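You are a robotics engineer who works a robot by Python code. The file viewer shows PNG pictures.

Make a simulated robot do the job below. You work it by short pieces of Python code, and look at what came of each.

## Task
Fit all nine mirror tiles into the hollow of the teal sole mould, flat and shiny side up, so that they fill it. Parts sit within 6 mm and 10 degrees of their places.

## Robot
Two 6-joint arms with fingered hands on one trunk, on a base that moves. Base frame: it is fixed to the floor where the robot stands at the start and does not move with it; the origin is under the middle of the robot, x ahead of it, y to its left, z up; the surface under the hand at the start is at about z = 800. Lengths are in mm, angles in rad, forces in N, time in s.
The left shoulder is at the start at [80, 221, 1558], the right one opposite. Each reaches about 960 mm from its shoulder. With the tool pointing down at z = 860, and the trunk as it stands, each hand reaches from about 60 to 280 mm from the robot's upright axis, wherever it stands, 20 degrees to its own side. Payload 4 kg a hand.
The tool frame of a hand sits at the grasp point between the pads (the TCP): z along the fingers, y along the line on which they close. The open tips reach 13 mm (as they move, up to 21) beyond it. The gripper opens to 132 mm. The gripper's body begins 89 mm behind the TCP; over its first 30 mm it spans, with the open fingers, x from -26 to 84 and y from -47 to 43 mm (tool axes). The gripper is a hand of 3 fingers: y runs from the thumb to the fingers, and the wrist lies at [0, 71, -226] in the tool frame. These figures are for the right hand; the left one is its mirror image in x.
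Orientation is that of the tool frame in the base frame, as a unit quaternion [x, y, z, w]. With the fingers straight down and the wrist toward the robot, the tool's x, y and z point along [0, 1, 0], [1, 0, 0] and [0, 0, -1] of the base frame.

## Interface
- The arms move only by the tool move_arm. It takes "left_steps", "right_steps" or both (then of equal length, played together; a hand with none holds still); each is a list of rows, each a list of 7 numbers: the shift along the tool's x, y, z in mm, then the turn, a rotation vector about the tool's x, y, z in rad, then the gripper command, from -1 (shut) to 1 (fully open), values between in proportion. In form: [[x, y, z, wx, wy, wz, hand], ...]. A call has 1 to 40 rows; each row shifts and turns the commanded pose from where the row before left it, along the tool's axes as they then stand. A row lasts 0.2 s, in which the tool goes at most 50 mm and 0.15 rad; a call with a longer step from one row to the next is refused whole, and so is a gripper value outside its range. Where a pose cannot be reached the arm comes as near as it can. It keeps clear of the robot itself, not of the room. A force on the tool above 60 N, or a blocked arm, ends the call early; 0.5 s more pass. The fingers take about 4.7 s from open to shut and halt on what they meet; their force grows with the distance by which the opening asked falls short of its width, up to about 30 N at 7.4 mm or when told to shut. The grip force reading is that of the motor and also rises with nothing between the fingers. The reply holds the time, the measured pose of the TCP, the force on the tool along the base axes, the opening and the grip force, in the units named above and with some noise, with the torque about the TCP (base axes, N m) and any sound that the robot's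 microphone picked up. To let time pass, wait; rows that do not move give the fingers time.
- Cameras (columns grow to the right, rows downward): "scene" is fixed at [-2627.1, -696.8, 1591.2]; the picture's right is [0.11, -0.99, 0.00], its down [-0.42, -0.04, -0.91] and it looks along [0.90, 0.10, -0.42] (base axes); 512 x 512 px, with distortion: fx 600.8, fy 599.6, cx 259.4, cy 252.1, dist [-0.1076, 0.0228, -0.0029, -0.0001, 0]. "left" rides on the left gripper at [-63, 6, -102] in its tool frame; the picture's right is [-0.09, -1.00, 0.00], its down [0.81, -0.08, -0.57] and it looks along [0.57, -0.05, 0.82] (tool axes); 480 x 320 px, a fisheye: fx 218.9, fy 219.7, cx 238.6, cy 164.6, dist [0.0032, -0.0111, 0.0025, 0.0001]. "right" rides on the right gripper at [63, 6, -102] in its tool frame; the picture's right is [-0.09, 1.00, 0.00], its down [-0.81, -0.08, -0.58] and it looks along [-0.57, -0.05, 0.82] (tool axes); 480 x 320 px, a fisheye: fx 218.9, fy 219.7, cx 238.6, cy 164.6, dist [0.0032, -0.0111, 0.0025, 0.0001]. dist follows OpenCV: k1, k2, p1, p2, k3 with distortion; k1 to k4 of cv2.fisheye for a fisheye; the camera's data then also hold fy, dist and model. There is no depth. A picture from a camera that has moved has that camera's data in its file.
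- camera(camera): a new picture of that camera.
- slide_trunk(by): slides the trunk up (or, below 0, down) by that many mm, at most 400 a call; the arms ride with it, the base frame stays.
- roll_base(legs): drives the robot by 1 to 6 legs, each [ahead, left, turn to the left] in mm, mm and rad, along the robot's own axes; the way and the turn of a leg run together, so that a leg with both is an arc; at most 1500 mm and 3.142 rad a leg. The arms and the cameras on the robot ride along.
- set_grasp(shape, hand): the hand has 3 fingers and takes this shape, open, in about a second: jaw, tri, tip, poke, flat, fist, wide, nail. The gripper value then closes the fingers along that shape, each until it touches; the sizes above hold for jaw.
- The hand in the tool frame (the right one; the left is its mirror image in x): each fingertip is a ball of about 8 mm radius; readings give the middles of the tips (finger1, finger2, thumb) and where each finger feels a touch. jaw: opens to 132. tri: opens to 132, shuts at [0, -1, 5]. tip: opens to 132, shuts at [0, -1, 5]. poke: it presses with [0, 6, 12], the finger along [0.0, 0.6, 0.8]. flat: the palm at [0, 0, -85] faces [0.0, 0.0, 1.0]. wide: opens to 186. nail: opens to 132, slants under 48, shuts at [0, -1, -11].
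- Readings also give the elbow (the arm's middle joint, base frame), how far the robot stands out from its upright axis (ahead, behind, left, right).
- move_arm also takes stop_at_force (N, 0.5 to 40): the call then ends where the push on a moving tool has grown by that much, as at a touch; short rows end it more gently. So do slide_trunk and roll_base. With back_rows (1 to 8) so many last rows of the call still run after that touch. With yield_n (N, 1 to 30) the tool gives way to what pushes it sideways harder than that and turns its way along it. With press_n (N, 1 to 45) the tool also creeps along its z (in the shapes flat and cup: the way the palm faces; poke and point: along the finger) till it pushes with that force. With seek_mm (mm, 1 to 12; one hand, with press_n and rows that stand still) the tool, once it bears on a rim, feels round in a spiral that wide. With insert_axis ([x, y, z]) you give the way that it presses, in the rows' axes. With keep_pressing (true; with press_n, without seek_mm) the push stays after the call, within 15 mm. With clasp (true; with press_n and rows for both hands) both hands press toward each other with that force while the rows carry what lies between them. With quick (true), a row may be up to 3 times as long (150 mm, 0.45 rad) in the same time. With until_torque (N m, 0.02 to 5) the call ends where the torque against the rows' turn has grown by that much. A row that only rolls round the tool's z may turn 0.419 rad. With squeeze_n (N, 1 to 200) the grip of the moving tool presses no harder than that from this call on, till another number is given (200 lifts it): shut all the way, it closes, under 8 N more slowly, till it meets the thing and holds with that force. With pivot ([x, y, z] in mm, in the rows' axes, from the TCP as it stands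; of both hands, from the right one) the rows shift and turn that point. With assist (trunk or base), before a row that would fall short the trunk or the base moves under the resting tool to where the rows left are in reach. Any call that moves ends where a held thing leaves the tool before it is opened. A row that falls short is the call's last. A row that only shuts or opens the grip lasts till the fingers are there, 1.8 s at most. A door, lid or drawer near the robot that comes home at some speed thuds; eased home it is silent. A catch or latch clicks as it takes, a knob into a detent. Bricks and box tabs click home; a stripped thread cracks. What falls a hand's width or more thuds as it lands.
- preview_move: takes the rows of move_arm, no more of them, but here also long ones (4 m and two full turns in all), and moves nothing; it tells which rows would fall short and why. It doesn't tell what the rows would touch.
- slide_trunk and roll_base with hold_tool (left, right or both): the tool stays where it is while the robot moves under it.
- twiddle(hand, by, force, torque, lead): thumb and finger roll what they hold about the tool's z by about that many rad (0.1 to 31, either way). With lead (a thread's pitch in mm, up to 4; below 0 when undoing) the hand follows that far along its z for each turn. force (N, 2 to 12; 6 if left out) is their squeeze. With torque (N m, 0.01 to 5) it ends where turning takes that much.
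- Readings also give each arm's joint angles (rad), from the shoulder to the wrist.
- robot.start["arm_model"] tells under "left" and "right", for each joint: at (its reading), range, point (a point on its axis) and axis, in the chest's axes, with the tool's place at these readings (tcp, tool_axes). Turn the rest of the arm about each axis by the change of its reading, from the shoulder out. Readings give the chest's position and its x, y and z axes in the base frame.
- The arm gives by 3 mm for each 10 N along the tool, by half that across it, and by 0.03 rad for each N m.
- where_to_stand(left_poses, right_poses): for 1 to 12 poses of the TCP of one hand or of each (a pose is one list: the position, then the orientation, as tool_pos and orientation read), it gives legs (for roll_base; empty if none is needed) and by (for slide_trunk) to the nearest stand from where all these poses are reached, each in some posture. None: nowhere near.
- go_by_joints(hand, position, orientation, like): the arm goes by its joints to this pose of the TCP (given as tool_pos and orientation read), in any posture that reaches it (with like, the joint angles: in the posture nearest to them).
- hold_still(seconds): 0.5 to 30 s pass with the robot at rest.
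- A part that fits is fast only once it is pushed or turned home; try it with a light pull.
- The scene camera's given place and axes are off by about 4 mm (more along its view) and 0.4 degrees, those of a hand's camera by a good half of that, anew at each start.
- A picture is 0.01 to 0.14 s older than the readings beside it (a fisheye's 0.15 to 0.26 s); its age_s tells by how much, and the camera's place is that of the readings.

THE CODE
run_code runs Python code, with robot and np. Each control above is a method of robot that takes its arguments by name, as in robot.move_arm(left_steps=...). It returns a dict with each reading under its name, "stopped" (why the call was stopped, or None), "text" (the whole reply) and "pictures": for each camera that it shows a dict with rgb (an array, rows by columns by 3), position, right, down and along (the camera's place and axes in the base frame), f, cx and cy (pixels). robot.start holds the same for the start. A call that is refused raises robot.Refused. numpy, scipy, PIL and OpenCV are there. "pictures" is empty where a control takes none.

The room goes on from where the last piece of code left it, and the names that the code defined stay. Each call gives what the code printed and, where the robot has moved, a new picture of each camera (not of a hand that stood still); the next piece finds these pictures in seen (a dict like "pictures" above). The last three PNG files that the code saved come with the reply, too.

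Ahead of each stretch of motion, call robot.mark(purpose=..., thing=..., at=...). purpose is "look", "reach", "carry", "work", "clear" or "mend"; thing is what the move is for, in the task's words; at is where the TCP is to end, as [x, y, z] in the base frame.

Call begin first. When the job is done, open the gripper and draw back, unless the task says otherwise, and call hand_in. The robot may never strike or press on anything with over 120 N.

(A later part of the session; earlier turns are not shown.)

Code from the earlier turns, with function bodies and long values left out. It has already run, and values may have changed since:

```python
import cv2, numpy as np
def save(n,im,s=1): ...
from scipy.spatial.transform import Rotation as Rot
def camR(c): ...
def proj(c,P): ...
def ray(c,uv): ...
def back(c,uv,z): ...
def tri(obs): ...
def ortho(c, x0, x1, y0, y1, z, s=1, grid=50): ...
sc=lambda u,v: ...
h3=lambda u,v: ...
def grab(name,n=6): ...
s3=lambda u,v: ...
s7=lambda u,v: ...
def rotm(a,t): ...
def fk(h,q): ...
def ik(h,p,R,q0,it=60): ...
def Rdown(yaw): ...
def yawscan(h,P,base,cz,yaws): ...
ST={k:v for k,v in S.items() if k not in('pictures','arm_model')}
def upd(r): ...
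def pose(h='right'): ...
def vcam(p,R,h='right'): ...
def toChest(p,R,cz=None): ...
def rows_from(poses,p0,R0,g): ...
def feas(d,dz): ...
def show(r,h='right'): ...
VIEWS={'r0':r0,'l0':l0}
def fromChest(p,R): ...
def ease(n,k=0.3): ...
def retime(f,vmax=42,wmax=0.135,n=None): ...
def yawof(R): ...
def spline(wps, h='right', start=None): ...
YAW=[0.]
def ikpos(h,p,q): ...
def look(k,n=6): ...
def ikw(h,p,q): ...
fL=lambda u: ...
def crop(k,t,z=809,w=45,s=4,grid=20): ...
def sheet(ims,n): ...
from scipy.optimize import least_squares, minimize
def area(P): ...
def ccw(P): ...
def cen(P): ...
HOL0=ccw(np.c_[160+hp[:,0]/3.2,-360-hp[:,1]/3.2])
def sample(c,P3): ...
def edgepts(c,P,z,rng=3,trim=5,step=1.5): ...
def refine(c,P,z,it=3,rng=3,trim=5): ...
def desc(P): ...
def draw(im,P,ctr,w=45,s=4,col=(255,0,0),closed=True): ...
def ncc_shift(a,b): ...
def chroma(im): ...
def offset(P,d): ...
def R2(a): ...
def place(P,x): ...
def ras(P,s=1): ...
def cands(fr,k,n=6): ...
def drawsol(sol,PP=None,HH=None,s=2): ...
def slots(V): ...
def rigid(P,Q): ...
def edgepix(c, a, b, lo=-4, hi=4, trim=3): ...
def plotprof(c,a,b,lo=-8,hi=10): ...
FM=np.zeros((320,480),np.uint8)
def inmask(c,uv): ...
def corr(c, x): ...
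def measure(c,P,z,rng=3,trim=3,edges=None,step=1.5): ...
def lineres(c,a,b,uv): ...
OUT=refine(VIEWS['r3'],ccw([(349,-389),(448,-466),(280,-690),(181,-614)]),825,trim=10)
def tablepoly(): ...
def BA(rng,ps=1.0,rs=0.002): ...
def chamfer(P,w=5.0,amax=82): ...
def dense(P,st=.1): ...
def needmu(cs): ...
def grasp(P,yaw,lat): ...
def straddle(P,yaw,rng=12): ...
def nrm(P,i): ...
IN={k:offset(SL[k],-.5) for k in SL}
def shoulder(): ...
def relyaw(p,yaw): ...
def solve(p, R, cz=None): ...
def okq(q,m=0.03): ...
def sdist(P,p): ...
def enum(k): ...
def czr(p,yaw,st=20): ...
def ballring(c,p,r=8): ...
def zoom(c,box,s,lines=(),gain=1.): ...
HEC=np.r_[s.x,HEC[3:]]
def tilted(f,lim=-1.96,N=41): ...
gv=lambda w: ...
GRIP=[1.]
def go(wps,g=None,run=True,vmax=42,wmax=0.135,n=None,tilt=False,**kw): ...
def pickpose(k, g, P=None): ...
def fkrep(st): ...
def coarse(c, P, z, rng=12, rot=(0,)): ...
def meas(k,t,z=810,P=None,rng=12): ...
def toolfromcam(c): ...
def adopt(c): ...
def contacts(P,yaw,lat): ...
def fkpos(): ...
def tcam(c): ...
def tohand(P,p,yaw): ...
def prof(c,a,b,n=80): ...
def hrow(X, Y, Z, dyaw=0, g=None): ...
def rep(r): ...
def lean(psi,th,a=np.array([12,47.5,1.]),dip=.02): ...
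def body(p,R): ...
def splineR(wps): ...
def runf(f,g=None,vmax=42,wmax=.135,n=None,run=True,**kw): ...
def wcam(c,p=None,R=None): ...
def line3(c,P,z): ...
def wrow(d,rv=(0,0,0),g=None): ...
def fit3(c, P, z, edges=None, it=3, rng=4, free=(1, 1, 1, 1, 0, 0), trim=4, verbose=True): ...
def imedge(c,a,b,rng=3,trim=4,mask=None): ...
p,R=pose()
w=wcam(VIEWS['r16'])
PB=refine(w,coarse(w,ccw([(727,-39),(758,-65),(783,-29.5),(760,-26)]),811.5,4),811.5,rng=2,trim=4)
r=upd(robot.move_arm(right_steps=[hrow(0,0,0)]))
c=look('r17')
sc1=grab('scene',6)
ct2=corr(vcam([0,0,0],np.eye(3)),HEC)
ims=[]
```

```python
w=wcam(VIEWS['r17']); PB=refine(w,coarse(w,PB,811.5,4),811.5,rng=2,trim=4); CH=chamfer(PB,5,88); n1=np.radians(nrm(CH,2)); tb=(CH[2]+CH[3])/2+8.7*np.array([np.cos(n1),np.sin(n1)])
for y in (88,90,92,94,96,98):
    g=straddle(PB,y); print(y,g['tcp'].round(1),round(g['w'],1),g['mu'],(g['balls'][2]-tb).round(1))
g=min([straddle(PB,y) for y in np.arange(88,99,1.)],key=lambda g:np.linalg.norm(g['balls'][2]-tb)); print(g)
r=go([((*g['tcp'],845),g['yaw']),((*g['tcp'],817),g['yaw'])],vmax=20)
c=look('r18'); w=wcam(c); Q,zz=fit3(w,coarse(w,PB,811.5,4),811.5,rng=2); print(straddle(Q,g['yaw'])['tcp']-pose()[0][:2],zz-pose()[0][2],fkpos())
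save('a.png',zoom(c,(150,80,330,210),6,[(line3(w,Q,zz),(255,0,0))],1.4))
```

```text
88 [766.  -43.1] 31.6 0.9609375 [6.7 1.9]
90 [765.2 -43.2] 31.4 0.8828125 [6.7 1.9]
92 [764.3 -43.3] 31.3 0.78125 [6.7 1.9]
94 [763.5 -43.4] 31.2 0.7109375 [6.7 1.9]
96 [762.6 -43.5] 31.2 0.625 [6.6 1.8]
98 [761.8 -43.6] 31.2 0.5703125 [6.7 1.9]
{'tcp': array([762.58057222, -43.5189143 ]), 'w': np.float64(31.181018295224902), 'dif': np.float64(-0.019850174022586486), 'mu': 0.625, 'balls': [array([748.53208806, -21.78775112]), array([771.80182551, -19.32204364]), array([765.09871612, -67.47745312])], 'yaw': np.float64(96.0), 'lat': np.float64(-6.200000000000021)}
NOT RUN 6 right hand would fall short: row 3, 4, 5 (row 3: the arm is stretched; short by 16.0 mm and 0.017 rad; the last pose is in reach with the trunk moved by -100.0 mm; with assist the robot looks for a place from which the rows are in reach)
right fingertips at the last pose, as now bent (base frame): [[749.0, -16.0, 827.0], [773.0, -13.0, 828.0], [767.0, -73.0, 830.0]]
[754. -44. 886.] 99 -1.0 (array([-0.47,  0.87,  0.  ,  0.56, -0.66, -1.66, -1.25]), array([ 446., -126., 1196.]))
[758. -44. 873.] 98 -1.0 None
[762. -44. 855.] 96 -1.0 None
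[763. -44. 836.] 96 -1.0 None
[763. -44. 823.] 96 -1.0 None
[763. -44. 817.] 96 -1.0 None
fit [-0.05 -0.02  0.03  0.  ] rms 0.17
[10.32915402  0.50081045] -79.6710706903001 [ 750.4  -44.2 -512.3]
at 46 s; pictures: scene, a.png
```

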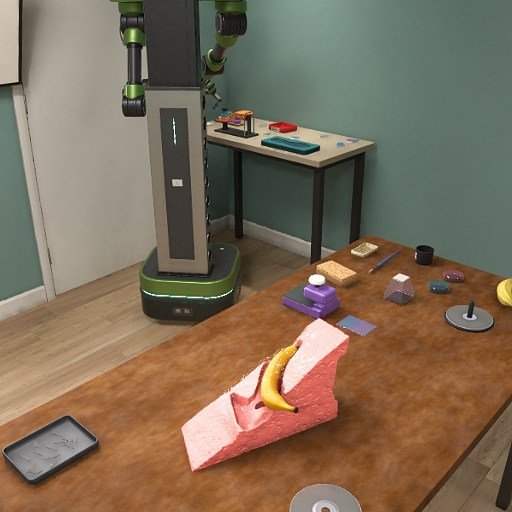

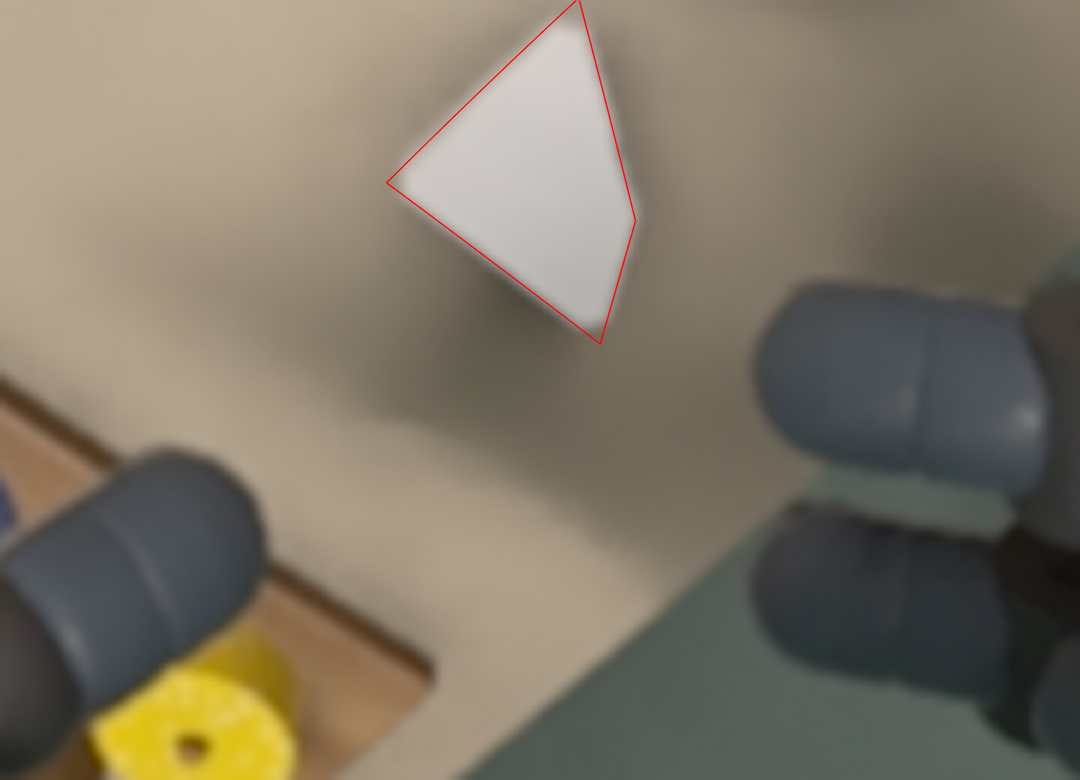

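```python
for y in range(-106,-70,4):
    g=straddle(PB,y); print(y,g['tcp'].round(1),round(g['w'],1),g['mu'],(g['balls'][2]-PB[3]).round(1))
g=straddle(PB,-98); print(czr([*g['tcp'],803],-98,10))
r=go([((750,-45,900),0),((*g['tcp'],885),-98)],tilt=True)
if r:
    c=look('r18'); w=wcam(c); PB=refine(w,coarse(w,PB,811.5,6),811.5,rng=2,trim=4); print(PB.round(1)); g=straddle(PB,-98); print(g['tcp']-pose()[0][:2])
```

```text
-106 [759.8 -41.2] 31.7 0.2890625 [5.5 8. ]
-102 [759.  -40.9] 31.1 0.2421875 [3.  8.4]
-98 [758.1 -40.6] 30.5 0.2578125 [0.4 8.7]
-94 [757.1 -40.6] 29.6 0.4453125 [-2.3  8.4]
-90 [756.3 -40.9] 28.4 0.4140625 [-4.7  7.6]
-86 [755.6 -41.2] 27.5 0.296875 [-7.   6.8]
-82 [754.8 -41.5] 26.9 0.1796875 [-9.2  6. ]
-78 [754.2 -41.9] 26.7 0.0625 [-11.3   5.2]
-74 [753.5 -42.3] 26.6 0.0546875 [-13.5   4.5]
(1145, 1415)
tilt max 0.48 ends 0.0 0.0
t 52.3 stopped: None | pos [757.4 -40.5 886.3] yaw -98.0 z [-0.002 -0.004 -1.   ] F [-0.1, 0.0, -0.8] open 42.0 grip 0.1 chest [92.2, -49.6, 1407.2]
[[730.  -36. ]
 [760.2 -61.9]
 [783.9 -27.5]
 [762.9 -24.8]]
[3.0558213 1.1995015]
at 52 s; pictures: scene, right
```

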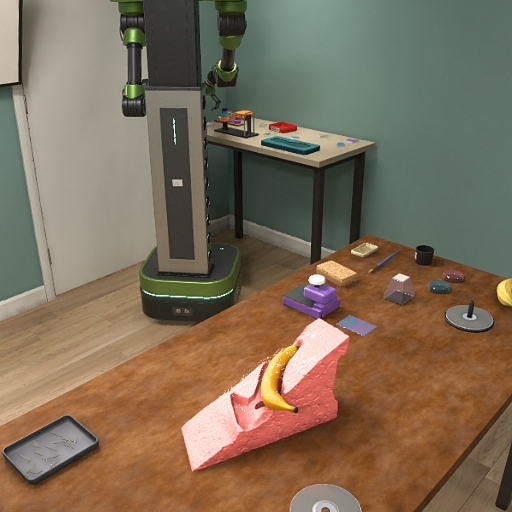

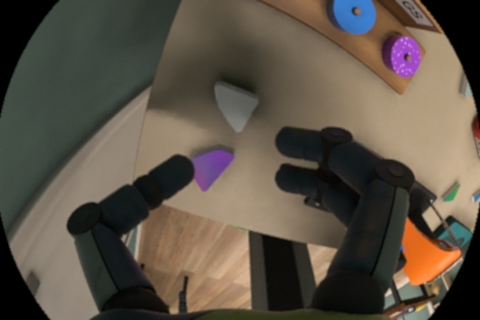

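```python
g=straddle(PB,-76); print(czr([*g['tcp'],803],-76,10))
r=upd(robot.slide_trunk(by=-50)); rep(r)
c=look('r19'); w=wcam(c); PB=refine(w,coarse(w,PB,811.5,6),811.5,rng=2,trim=4); print(PB.round(1),desc(PB)); g=straddle(PB,-76); print(g)
r=go([((*g['tcp'],826),-76),((*g['tcp'],813),-76)],gv(38),vmax=14)
c=look('r20'); w=wcam(c); Q,zz=fit3(w,coarse(w,PB,811.5,4),811.5,rng=2); print(straddle(Q,g['yaw'])['tcp']-pose()[0][:2],zz-pose()[0][2],fkpos())
save('a.png',zoom(c,(150,80,330,210),6,[(line3(w,Q,zz),(255,0,0))],1.6))
```

```text
(1145, 1375)
t 53.4 stopped: None | pos [759.6 -40.7 836.7] yaw -98.0 z [-0.    -0.004 -1.   ] F [-0.3, -0.3, 0.4] open 42.0 grip 0.0 chest [92.0, -50.6, 1357.9]
  tips [[11.9, 29.3, -10.3], [-12.4, 28.6, -11.2], [0.1, -30.1, -12.2]] touch None fk [ 755.8  -39.5 -516.1] []
[[734.8 -37.4]
 [763.8 -62.2]
 [787.  -28.5]
 [763.4 -26.4]] <62> 38.2 <84> 41.0 <60> 23.8 <154> 30.6  area 937
{'tcp': array([759.90745118, -41.17750728]), 'w': np.float64(25.77965479606558), 'dif': np.float64(0.007780357991464371), 'mu': 0.046875, 'balls': [array([776.19359799, -58.13495811]), array([753.48679576, -63.78838122]), array([754.73278359, -20.42304917])], 'yaw': -76, 'lat': np.float64(-2.0000000000000355)}
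t 55.0 stopped: None | pos [760.  -42.2 815.2] yaw -76.2 z [-0.     0.002 -1.   ] F [0.8, 0.3, 0.1] open 38.3 grip 0.0 chest [92.0, -50.5, 1358.0]
fit [ 1.72 -0.17  3.63  0.01] rms 0.57
[-0.77498517  0.89435014] -0.07017829331664416 [ 756.3  -40.  -540.9]
at 55 s; pictures: scene, right, left, a.png
```

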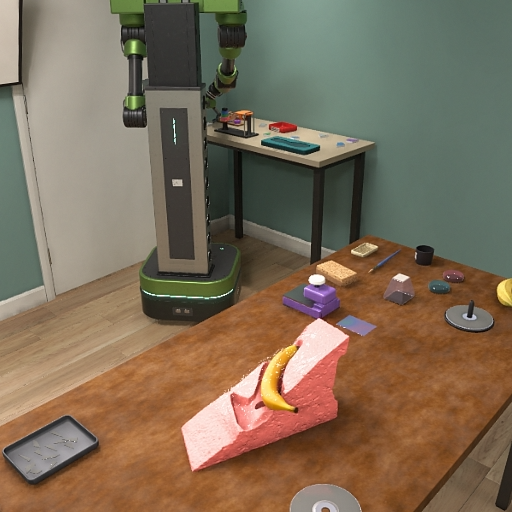

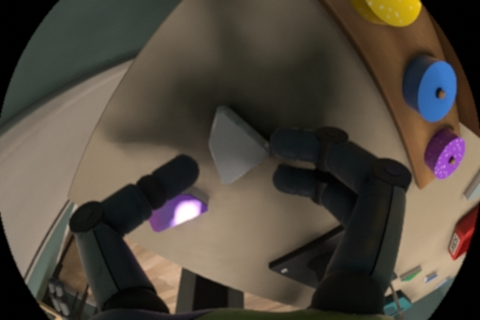

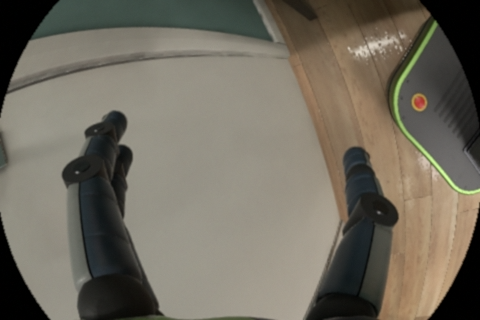

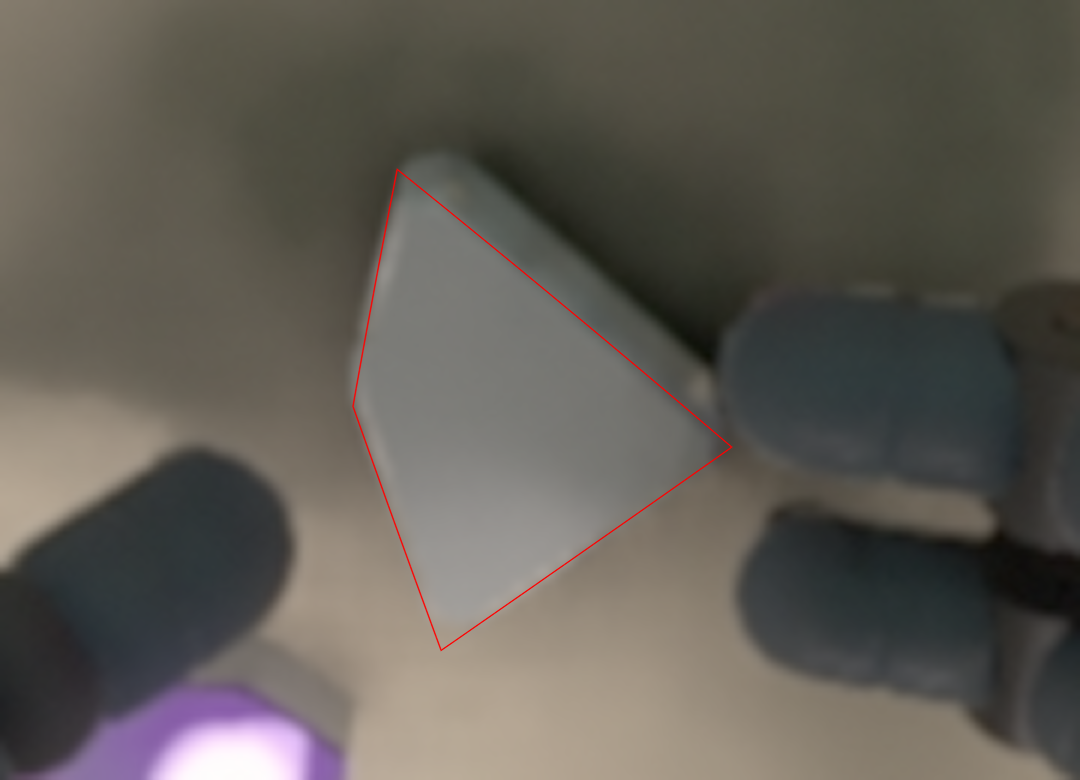

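```python
tc=tcam(c); zp=lambda pts,box,s:(np.array(pts,float)+.5)/s-.5+box[:2]
X=back(tc,zp([(712,432),(452,625),(432,197),(353,400)],(150,80),6),-3.5)[:,:2]; print(X.round(1))
PM=ccw(offset(IN['B'],0)*[1,-1]); print(desc(PM)); CM=chamfer(PM,5,88)
mod=np.array([(CM[0]+CM[1])/2,(CM[5]+CM[6])/2,(CM[2]+CM[3])/2,CM[4]]); th,t=rigid(mod,X); print((mod@R2(th).T+t-X).round(1)); Ph=PM@R2(th).T+t
g=straddle(Ph,0); print(g); X,Y=g['tcp']
r=upd(robot.move_arm(right_steps=[hrow(X/2,Y/2,-2),hrow(X/2,Y/2,-4),hrow(0,0,-3)]+[hrow(0,0,-.8)]*14,stop_at_force=2.5)); rep(r)
c=look('r21'); save('a.png',zoom(c,(140,90,340,220),6,[],1.8))
```

```text
[[ 18.9  -2.1]
 [ -9.3 -23.8]
 [ -4.9  24.5]
 [-15.2   4.8]]
<84> 41.4 <64> 23.2 <152> 33.3 <60> 40.4  area 1013
[[ 0.  -0.6]
 [ 0.4  0.6]
 [-0.8 -1. ]
 [ 0.4  1. ]]
{'tcp': array([-0.47021233, -1.87827247]), 'w': np.float64(27.166803664501515), 'dif': np.float64(0.0696036666701545), 'mu': 0.0703125, 'balls': [array([20.64799134,  9.82172753]), array([ 20.57838767, -13.57827247]), array([-22.55361416,  -1.87827247])], 'yaw': 0, 'lat': np.float64(-1.5000000000000373)}
t 58.2 stopped: stopped in row 13 (right hand): the force on the tool changed by as much as was asked; the commanded pose now lies on the row's line, as far along as the tool got | pos [757.2 -41.1 799.9] yaw -76.2 z [-0.     0.004 -1.   ] F [-0.6, 0.2, 1.4] open 38.3 grip 0.0 chest [91.7, -50.7, 1358.0]
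  tips [[12.7, 27.0, -10.8], [-11.8, 27.1, -10.7], [-0.1, -27.7, -11.6]] touch [None, None, [-0.1, -28.0, -1.1]] fk [ 755.   -40.  -555.2] []
at 58 s; pictures: scene, right, a.png
```

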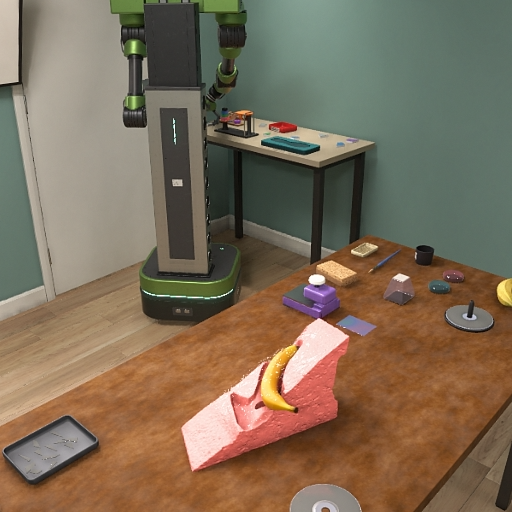

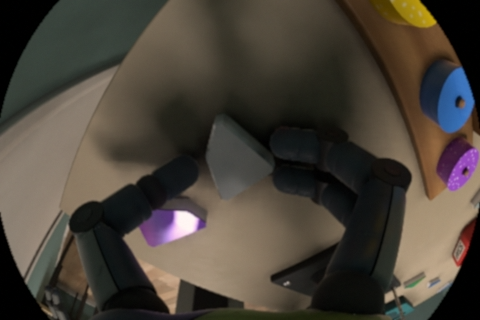

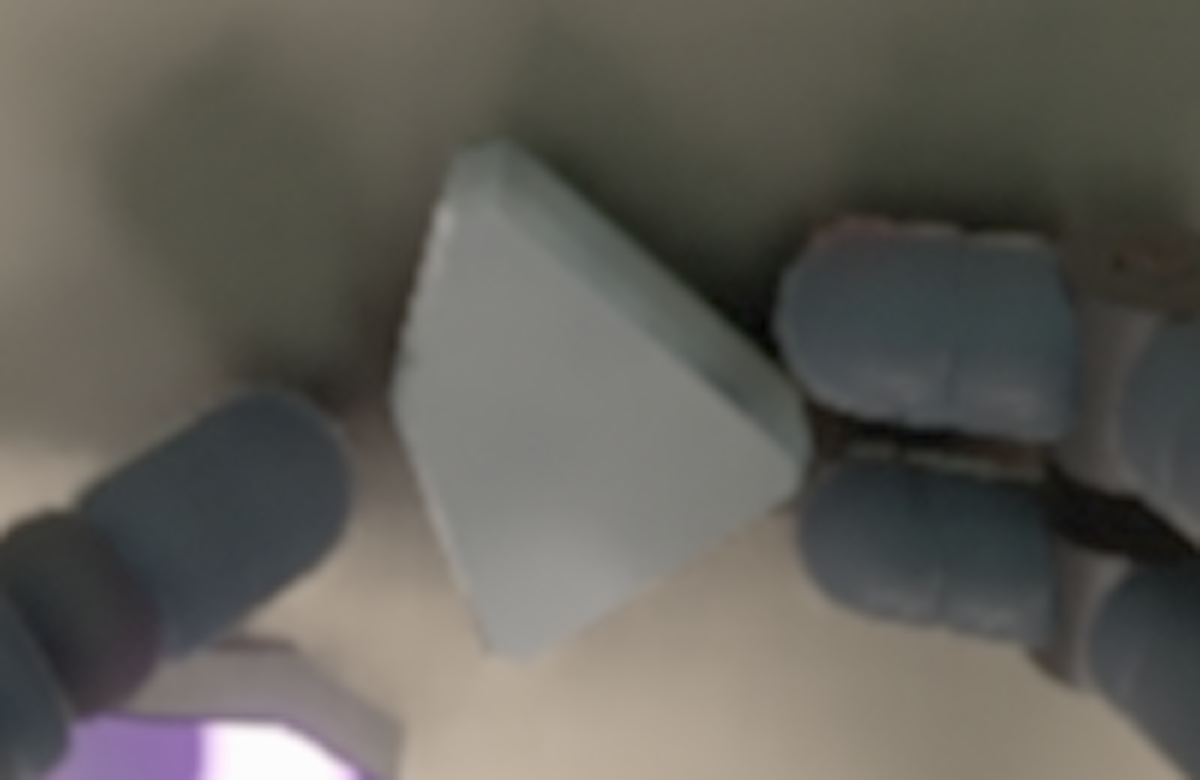

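```python
r=upd(robot.move_arm(right_steps=[hrow(0,0,0)]*4,press_n=4)); rep(r)
GRIP[0]=-1.
r=upd(robot.move_arm(right_steps=[hrow(0,0,0)]*3,press_n=4,squeeze_n=5)); rep(r)
c1=look('r22')
save('a.png',zoom(c1,(140,90,340,220),6,[],1.8))
```

```text
t 59.2 stopped: None | pos [757.1 -40.6 800.1] yaw -76.1 z [-0.001  0.006 -1.   ] F [-1.6, 0.2, 3.7] open 37.7 grip 0.1 chest [91.4, -50.1, 1356.7]
  tips [[12.7, 27.0, -10.8], [-11.8, 27.1, -10.7], [-0.1, -27.7, -11.6]] touch [None, None, [0.2, -27.9, -1.8]] fk [ 755.   -40.6 -555.5] []
t 60.6 stopped: None | pos [757.4 -40.7 799.5] yaw -76.1 z [-0.002 -0.    -1.   ] F [-0.4, 1.5, 2.8] open 23.7 grip 5.1 chest [91.4, -49.9, 1356.7]
  tips [[12.3, 18.7, -11.3], [-12.2, 20.1, -11.1], [-0.2, -19.6, -12.4]] touch [[6.9, 12.8, -7.1], [-5.9, 15.8, -7.7], [0.8, -14.8, -8.8]] fk [ 755.   -39.9 -556.7] []
at 61 s; pictures: scene, right, a.png
```

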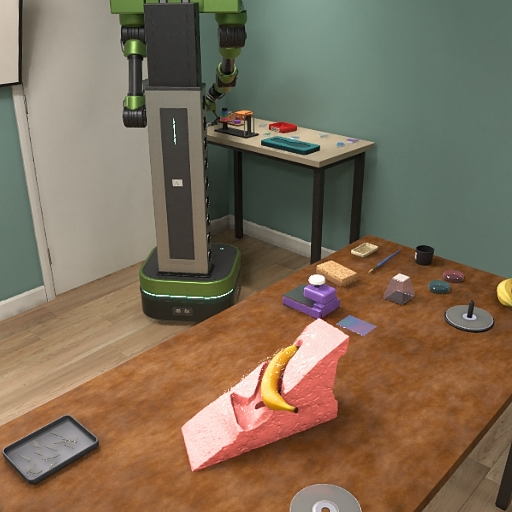

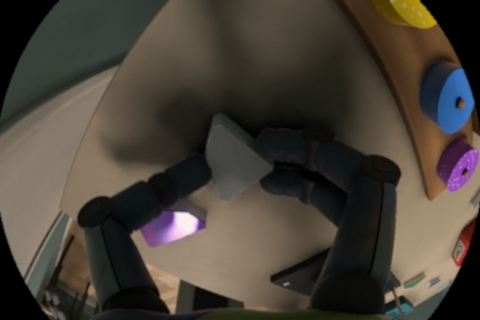

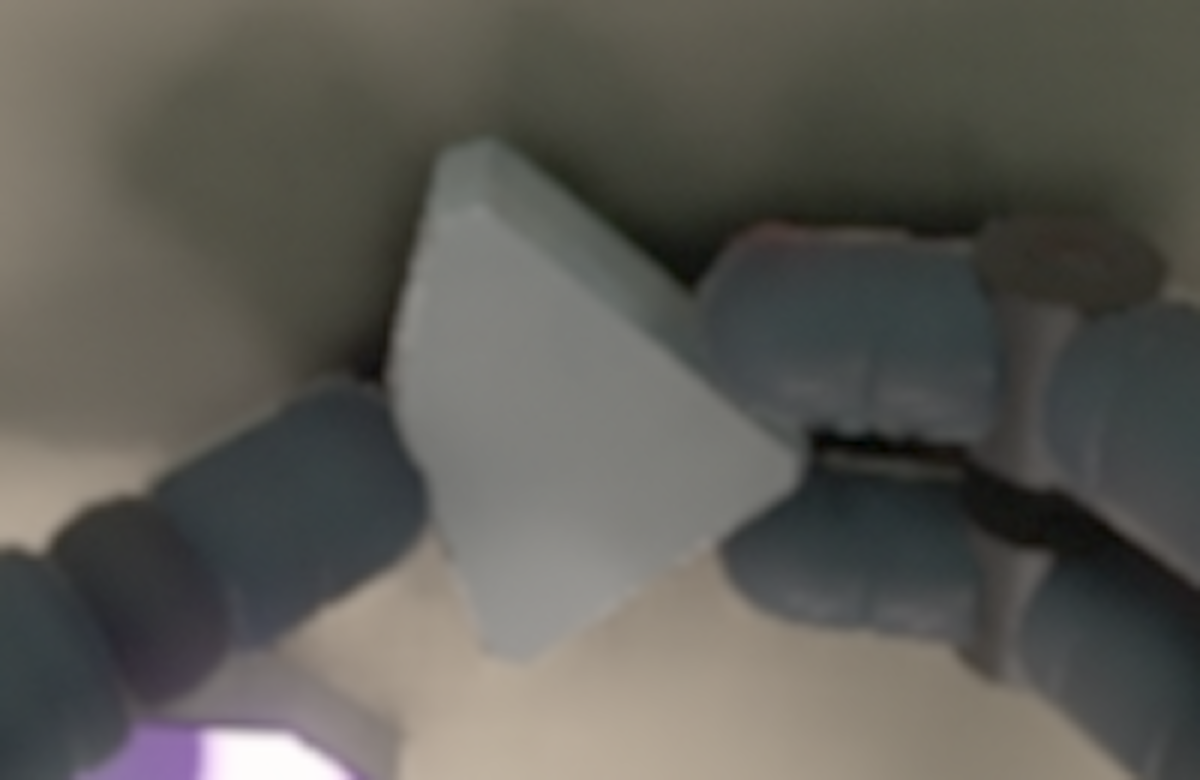

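```python
r=upd(robot.move_arm(right_steps=[hrow(0,0,4),hrow(0,0,7)])); rep(r)
c2=look('r23')
if not r['stopped']:
    r=upd(robot.hold_still(seconds=3)); rep(r)
c3=look('r24')
save('a.png',sheet([zoom(c,(185,100,305,210),5,[],1.8) for c in (c1,c2,c3)],3))
```

```text
t 61.5 stopped: None | pos [757.8 -43.9 808.1] yaw -76.1 z [-0.     0.002 -1.   ] F [-0.7, -0.3, 1.1] open 22.3 grip 5.6 chest [91.8, -50.1, 1356.6]
  tips [[11.4, 18.6, -10.5], [-12.2, 20.1, -11.1], [-0.2, -19.6, -12.4]] touch [[7.0, 13.2, -7.7], [-5.7, 15.7, -7.2], [1.2, -12.8, -11.7]] fk [ 754.5  -41.9 -546.3] []
t 64.5 stopped: None | pos [757.9 -43.9 808.2] yaw -76.1 z [-0.     0.002 -1.   ] F [0.1, 0.0, 0.7] open 22.3 grip 4.8 chest [92.3, -50.1, 1356.6]
  tips [[11.4, 18.6, -10.5], [-12.2, 20.1, -11.1], [-0.2, -19.6, -12.4]] touch [[6.8, 13.8, -7.0], [-6.6, 16.2, -6.7], [1.1, -13.0, -12.2]] fk [ 754.4  -41.5 -546.2] []
at 65 s; pictures: scene, right, a.png
```

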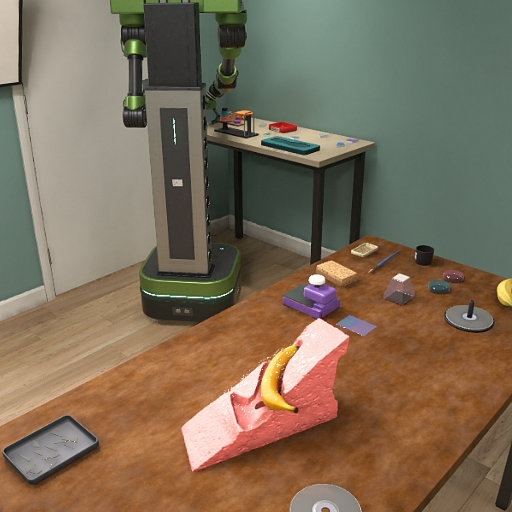

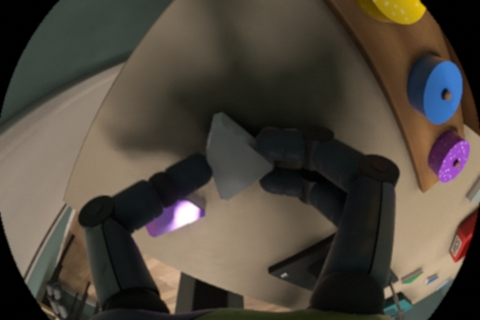

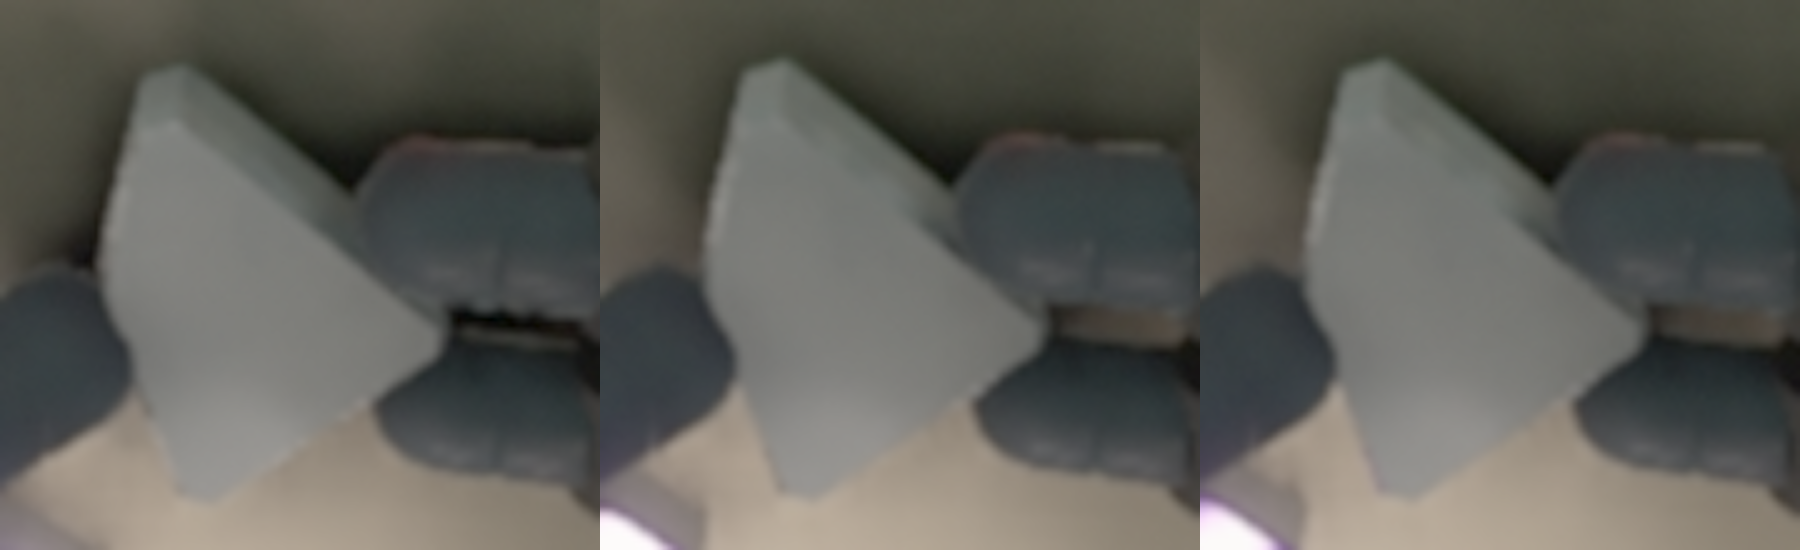

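```python
def slip(a,b,box=(205,110,262,200)):
    x0,y0,x1,y1=box; f=lambda c:c['rgbf'][y0:y1,x0:x1].mean(-1).astype(np.float32)
    try: return cv2.findTransformECC(f(a),f(b),np.eye(2,3,dtype=np.float32),cv2.MOTION_TRANSLATION)[1][:,2].round(2)
    except Exception as e: return None
print('slip px',slip(c1,c2),slip(c2,c3))
c=corr(VIEWS['r3'],HEC); ZM=825.5
HOL=refine(c,coarse(c,HOL0,ZM,0),ZM,rng=4,trim=2); OUT=refine(c,OUT,ZM,rng=4,trim=10); print(desc(HOL)); print(desc(OUT),OUT.round(1))
ct2=corr(vcam([0,0,0],np.eye(3)),HEC)
for nm,uv,x in [('f1 distal joint',(337,136),21),('f1 mid joint',(398,176),22),('thumb mid joint',(84,218),10)]:
    d=ray(ct2,uv)[0]; print(nm,(ct2['position']+d*(x-ct2['position'][0])/d[0]).round(1))
if np.abs(slip(c2,c3)).max()<.3:
    robot.mark(purpose='mend',thing='green mirror tile, to be turned over at the mould',at=[190,-613,825])
    r=upd(robot.slide_trunk(by=150)); rep(r)
    if not r['stopped']:
        r=go([((600,-215,985),-100),((440,-390,975),-128),((215,-600,885),-172)],tilt=True,vmax=36)
        if r: rep(r); c=look('r25')
```

```text
slip px [ 0.26 -1.71] [-0.06 -0.24]
<170> 51.7 <203> 62.3 <154> 40.9 <151> 34.4 <152> 24.2 <124> 23.6 <142> 37.7 <157> 39.8 <156> 45.7 <217> 48.7 <170> 42.4 <140> 19.9 <135> 28.3 <138> 17.4 <130> 38.2  area 13677
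<90> 127.3 <90> 285.4 <90> 127.9 <90> 285.9  area 36439 [[ 178.1 -613.5]
 [ 280.6 -689. ]
 [ 450.5 -459.7]
 [ 347.9 -383.5]]
f1 distal joint [ 21.   47.1 -24. ]
f1 mid joint [ 22.   59.5 -55.6]
thumb mid joint [ 10.  -64.5 -55. ]
t 66.8 stopped: None | pos [756.8 -42.4 957.7] yaw -76.1 z [-0.     0.002 -1.   ] F [-0.3, 0.0, 0.3] open 22.5 grip 5.2 chest [91.9, -50.2, 1507.1]
  tips [[11.4, 18.6, -10.5], [-12.2, 20.1, -11.1], [-0.2, -19.6, -12.4]] touch [[6.7, 14.3, -6.6], [-6.3, 15.9, -9.0], [1.4, -12.9, -12.3]] fk [ 755.4  -41.3 -546.3] []
t 72.4 stopped: None | pos [ 213.3 -601.2  886.7] yaw -172.0 z [ 0.003  0.003 -1.   ] F [-0.5, -0.1, 0.7] open 23.3 grip 4.8 chest [90.1, -51.3, 1508.5]
t 72.4 stopped: None | pos [ 213.3 -601.2  886.7] yaw -172.0 z [ 0.003  0.003 -1.   ] F [-0.5, -0.1, 0.7] open 23.3 grip 4.8 chest [90.1, -51.3, 1508.5]
  tips [[11.6, 19.1, -11.1], [-12.2, 20.1, -11.1], [-0.6, -21.2, -11.8]] touch [[6.9, 14.0, -6.8], [-7.1, 14.6, -6.5], [1.0, -13.2, -11.2]] fk [ 213.2 -600.2 -619.1] []
at 72 s; pictures: scene, right, left
```

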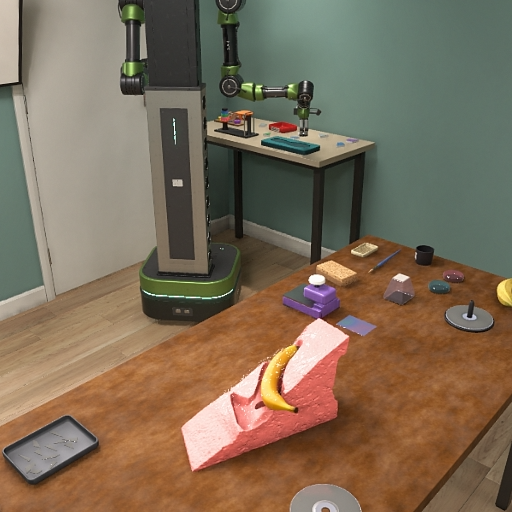

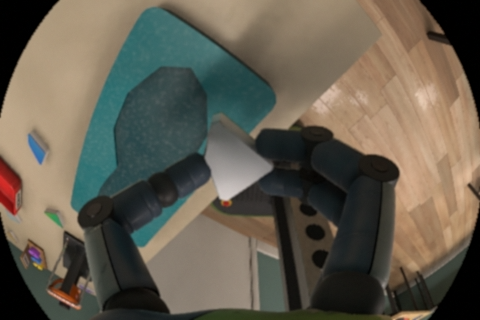

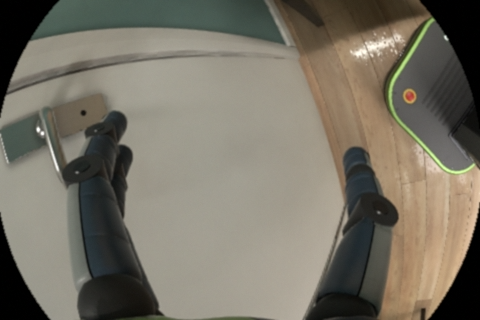

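```python
def handmask(c,extra=()):
    m=FM.copy(); tips=np.array(c['st']['right_fingertips']); ct2=corr(vcam([0,0,0],np.eye(3)),HEC)
    for t in tips:
        sg=np.sign(t[1]); k1=t+[0,sg*19,-13] if t[2]<-5 else t+[0,sg*12,-20]; k2=np.array([t[0],sg*(42+.68*abs(t[1])),-52]); k3=np.array([t[0],sg*35,-95])
        for a,b,rr in ((t,k1,10.5),(k1,k2,13),(k2,k3,14)):
            for u in np.linspace(0,1,8): cv2.fillPoly(m,[ballring(ct2,a+(b-a)*u,rr).astype(np.int32)],0)
    for uv in extra: cv2.fillPoly(m,[cv2.convexHull(np.asarray(uv).astype(np.int32))],0)
    return cv2.erode(m,np.ones((5,5),np.uint8))
def prism(c,P,z0,z1): return np.r_[line3(c,P,z0),line3(c,P,z1)]
def uncorr(d):
    R=Rot.from_rotvec(HEC[3:]).as_matrix()@camR(d); e=dict(d); e['right'],e['down'],e['along']=R; e['position']=d['position']-R.T@HEC[:3]; return e
def mouldedges(): return [(np.r_[P[i],ZM],np.r_[P[(i+1)%len(P)],ZM],tr,(nm,i)) for nm,P,tr in (('hol',HOL,2.5),('out',OUT,14)) for i in range(len(P))]
PLACED={}
def locate(c,held=None,show_=True,rs=.003):
    w=wcam(c); x=np.zeros(6)
    for rng in (6,3,2):
        d=corr(w,x); m=handmask(c,([held] if held is not None else [])+[prism(d,chamfer(P,5,88),ZM-2,ZM+6.5) for P in PLACED.values()])
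        M=[(a,b,imedge(d,a,b,rng,tr,m),nm) for a,b,tr,nm in mouldedges()]; M=[e for e in M if len(e[2])>=4]
        def f(x):
            d=corr(w,x); r=[x/[2,2,2,rs,rs,rs]]
            for a,b,uv,_ in M: e=lineres(d,a,b,uv); k=.15*rng; r.append(np.sign(e)*np.sqrt(np.log1p((e/k)**2))*k/.15*np.sqrt(min(1,6/len(uv))))
            return np.concatenate(r)
        s=least_squares(f,x,x_scale=[1,1,1,.005,.005,.005]); x=s.x
    d=corr(w,x); e=np.concatenate([lineres(d,a,b,uv) for a,b,uv,_ in M]); p,R=toolfromcam(uncorr(d)); c['M']=M; c['cam']=d; c['mask']=m
    print('located: n',len(e),'med %.2f'%np.median(abs(e)),'tool',p.round(2),'yaw %.2f'%yawof(R),R[:,2].round(4),'vs reading',(p-c['st']['right_tool_pos']).round(1))
    ST['right_tool_pos']=p.round(3).tolist(); ST['right_orientation']=Rot.from_matrix(R).as_quat().tolist()
    return d
c=VIEWS['r25']; tc=tcam(c); Ph,zh=fit3(tc,coarse(tc,Ph,10.5,4,(-3,0,3)),10.5,rng=2); print(zh,Ph.round(1))
d=locate(c,prism(tc,Ph,zh,zh-10))
im=zoom(c,(40,0,400,280),4,[(line3(d,HOL,ZM),(255,0,0)),(line3(d,OUT,ZM),(255,0,0)),(line3(tc,Ph,zh),(255,255,0))],1.3)
for *_,uv,_n in c['M']:
    for p in uv: cv2.circle(im,tuple(((p-[40,0]+.5)*4).astype(int).tolist()),1,(0,255,0),-1)
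save('a.png',im)
```

```text
fit [ 0.16 -0.23 -0.19 -0.03] rms 0.72
10.309735234331258 [[ 20.9  -3.1]
 [ -8.   26.6]
 [-15.7   4.7]
 [-10.8 -28.2]]
located: n 434 med 0.25 tool [ 212.96 -598.61  884.77] yaw -171.69 [ 0.0055  0.008  -1.    ] vs reading [-0.3  2.6 -1.9]
at 72 s; pictures: a.png
```

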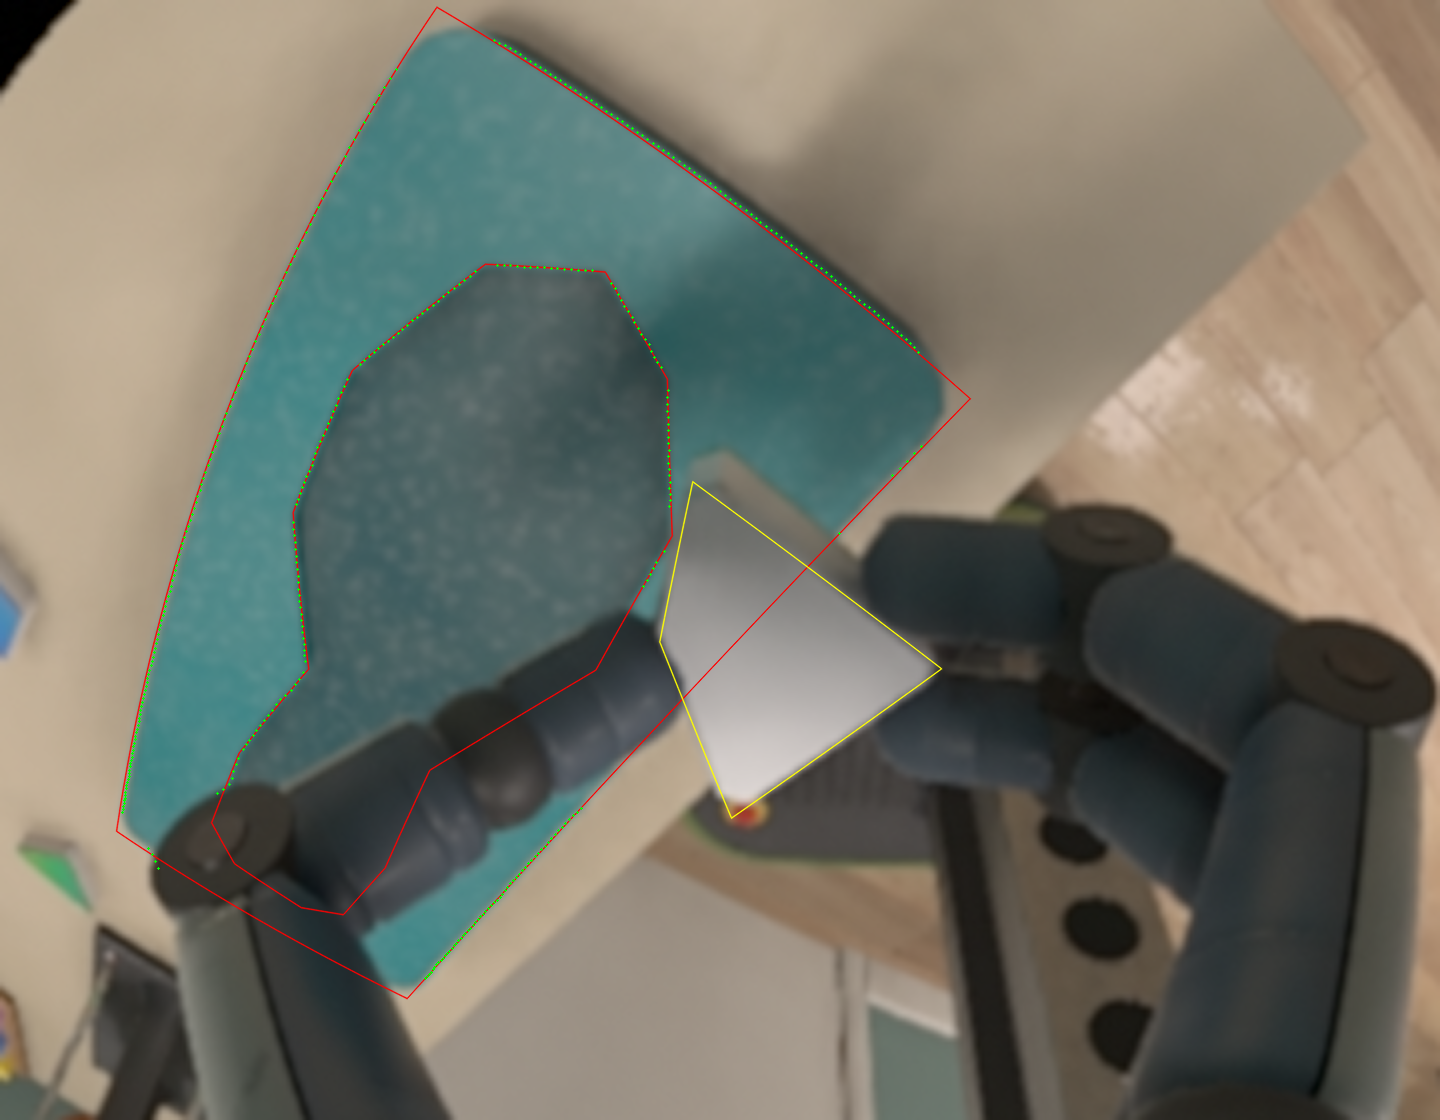

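```python
def toworld(P,p,yaw): return np.asarray(P)@R2(np.radians(yaw)).T+np.array(p[:2])
en=nrm(Ph,2)+180; yw=188.6-en; yw=(yw+360)%360-360; print(en,yw)
nh=R2(np.radians(en)); o=Ph[2]-nh[:,1]*4.8; ch=o+nh@[23.5,-4.5]; tcp=OUT[0]-R2(np.radians(yw))@ch; print(tcp)
NW=np.r_[R2(np.radians(188.6))[:,0],0]; O=np.r_[OUT[0],ZM]-23.5*NW
RT=Rdown(188.6)@rotm([1,0,0],np.radians(25)); FMt=np.array([0,31,-11.])
for s_,h_ in ((46,-10),(26.5,-10),(7,25),(-8,29)):
    p=O+NW*s_+[0,0,h_]-RT@FMt; print(s_,h_,'thumb',(p+RT@[0,-31,-12]).round(),[solve(p,RT,cz).round(2) for cz in (1508,1560)])
r=go([((*tcp,850),yw),((*tcp,830),yw)],vmax=20); rep(r)
c=look('r26'); tc=tcam(c); d=locate(c,prism(tc,Ph,zh,zh-10)); print(tcp-pose()[0][:2])
save('a.png',zoom(c,(40,0,400,280),3,[(line3(d,HOL,ZM),(255,0,0)),(line3(d,OUT,ZM),(255,0,0)),(line3(tc,Ph,zh),(255,255,0))],1.3))
```

```text
8.416492539928754 -179.81649253992873
[ 186.98051974 -614.51960542]
46 -10 thumb [ 211. -609.  843.] [array([ 1.93,  0.11,  0.  ,  1.13,  0.97, -1.85,  1.04]), array([ 1.93,  0.21,  0.  ,  0.81,  0.93, -1.73,  0.86])]
26.5 -10 thumb [ 230. -606.  843.] [array([ 1.88,  0.08,  0.  ,  1.16,  0.99, -1.82,  1.07]), array([ 1.88,  0.18,  0.  ,  0.86,  0.96, -1.71,  0.89])]
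7 25 thumb [ 250. -603.  878.] [array([ 1.83,  0.02,  0.  ,  1.35,  1.04, -1.85,  1.2 ]), array([ 1.83,  0.08,  0.  ,  1.11,  1.  , -1.76,  1.04])]
-8 29 thumb [ 264. -600.  882.] [array([ 1.8 ,  0.  ,  0.  ,  1.38,  1.05, -1.82,  1.23]), array([ 1.8 ,  0.06,  0.  ,  1.15,  1.02, -1.74,  1.08])]
t 74.8 stopped: None | pos [ 188.5 -616.6  830.7] yaw 180.0 z [-0.007 -0.007 -1.   ] F [-0.2, 0.8, -0.8] open 23.7 grip 4.8 chest [90.0, -51.3, 1508.5]
t 74.8 stopped: None | pos [ 188.5 -616.6  830.7] yaw 180.0 z [-0.007 -0.007 -1.   ] F [-0.2, 0.8, -0.8] open 23.7 grip 4.8 chest [90.0, -51.3, 1508.5]
  tips [[11.6, 19.1, -11.1], [-12.2, 20.1, -11.1], [-0.3, -19.9, -12.1]] touch [[7.7, 13.4, -7.2], [-6.2, 15.1, -6.9], [1.1, -13.8, -12.2]] fk [ 189.6 -616.2 -674.4] []
located: n 380 med 0.18 tool [ 188.07 -615.36  830.69] yaw -179.87 [-0.0099 -0.0034 -0.9999] vs reading [-0.4  1.2 -0. ]
[-1.08748026  0.84339458]
at 75 s; pictures: scene, right, a.png
```

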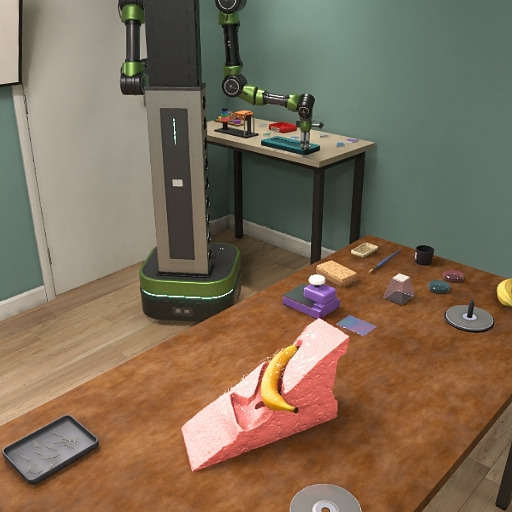

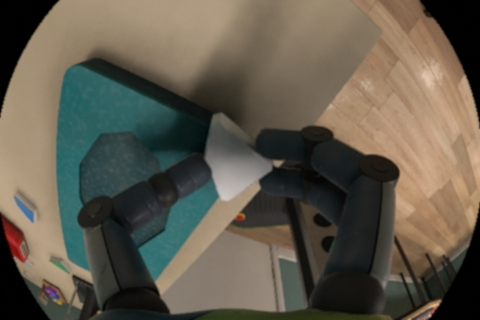

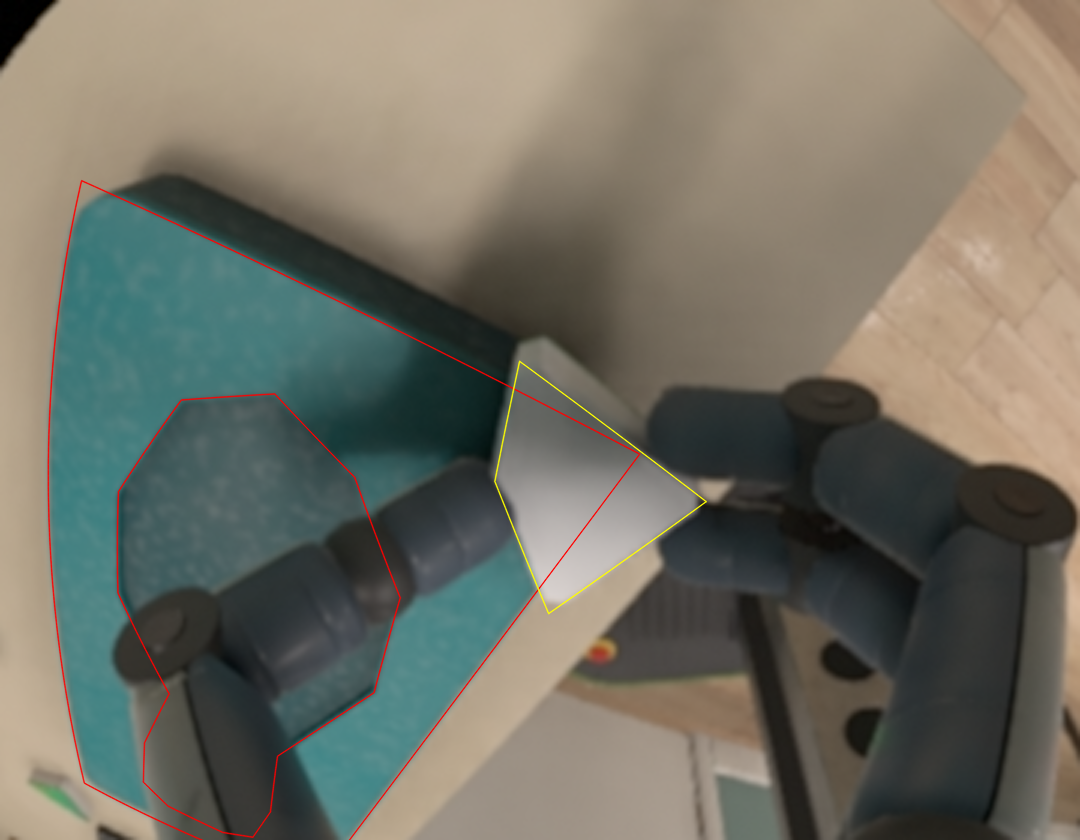

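```python
dxy=tcp-pose()[0][:2]+[0.5,0]
r=upd(robot.move_arm(right_steps=[wrow([*dxy,-2],[0.003,-.008,0])]+[hrow(0,0,-.7)]*10,stop_at_force=2)); rep(r)
if r['stopped']:
    GRIP[0]=gv(46); r=upd(robot.move_arm(right_steps=[hrow(0,0,0),hrow(0,0,2)])); rep(r)
c=look('r27'); tc=tcam(c); d=locate(c,prism(tc,Ph,zh,zh-13)); p,R=pose()
PB,zz=fit3(d,coarse(d,toworld(Ph,p,yawof(R)),ZM+10,4),ZM+10,rng=2); print(zz,PB.round(1),ST['right_joint angles'],solve(p,R).round(3))
save('a.png',zoom(c,(40,0,400,280),3,[(line3(d,HOL,ZM),(255,0,0)),(line3(d,OUT,ZM),(255,0,0)),(line3(d,PB,zz),(255,255,0))],1.3))
```

```text
t 77.4 stopped: None | pos [ 188.6 -615.2  823.3] yaw 180.0 z [-0.001 -0.004 -1.   ] F [0.0, -0.8, 0.1] open 23.7 grip 4.5 chest [90.0, -51.4, 1508.5]
  tips [[11.6, 19.1, -11.1], [-12.2, 20.1, -11.1], [-0.3, -19.9, -12.1]] touch [[6.6, 13.7, -7.2], [-6.2, 15.0, -7.1], [1.0, -14.3, -11.3]] fk [ 189.2 -614.5 -683.1] []
located: n 380 med 0.15 tool [ 188.08 -612.78  823.39] yaw -179.92 [-0.0012 -0.0011 -1.    ] vs reading [-0.5  2.4  0.1]
fit [ 0.09  0.4  -0.56  0.03] rms 0.77
834.9411149713211 [[ 167.3 -611.4]
 [ 196.9 -640.2]
 [ 204.  -618.2]
 [ 198.3 -585.4]] [1.717, -0.07, 0.0, 1.51, 0.689, -1.562, 1.368] [ 1.712 -0.069  0.     1.505  0.687 -1.559  1.374]
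at 77 s; pictures: scene, right, a.png
```

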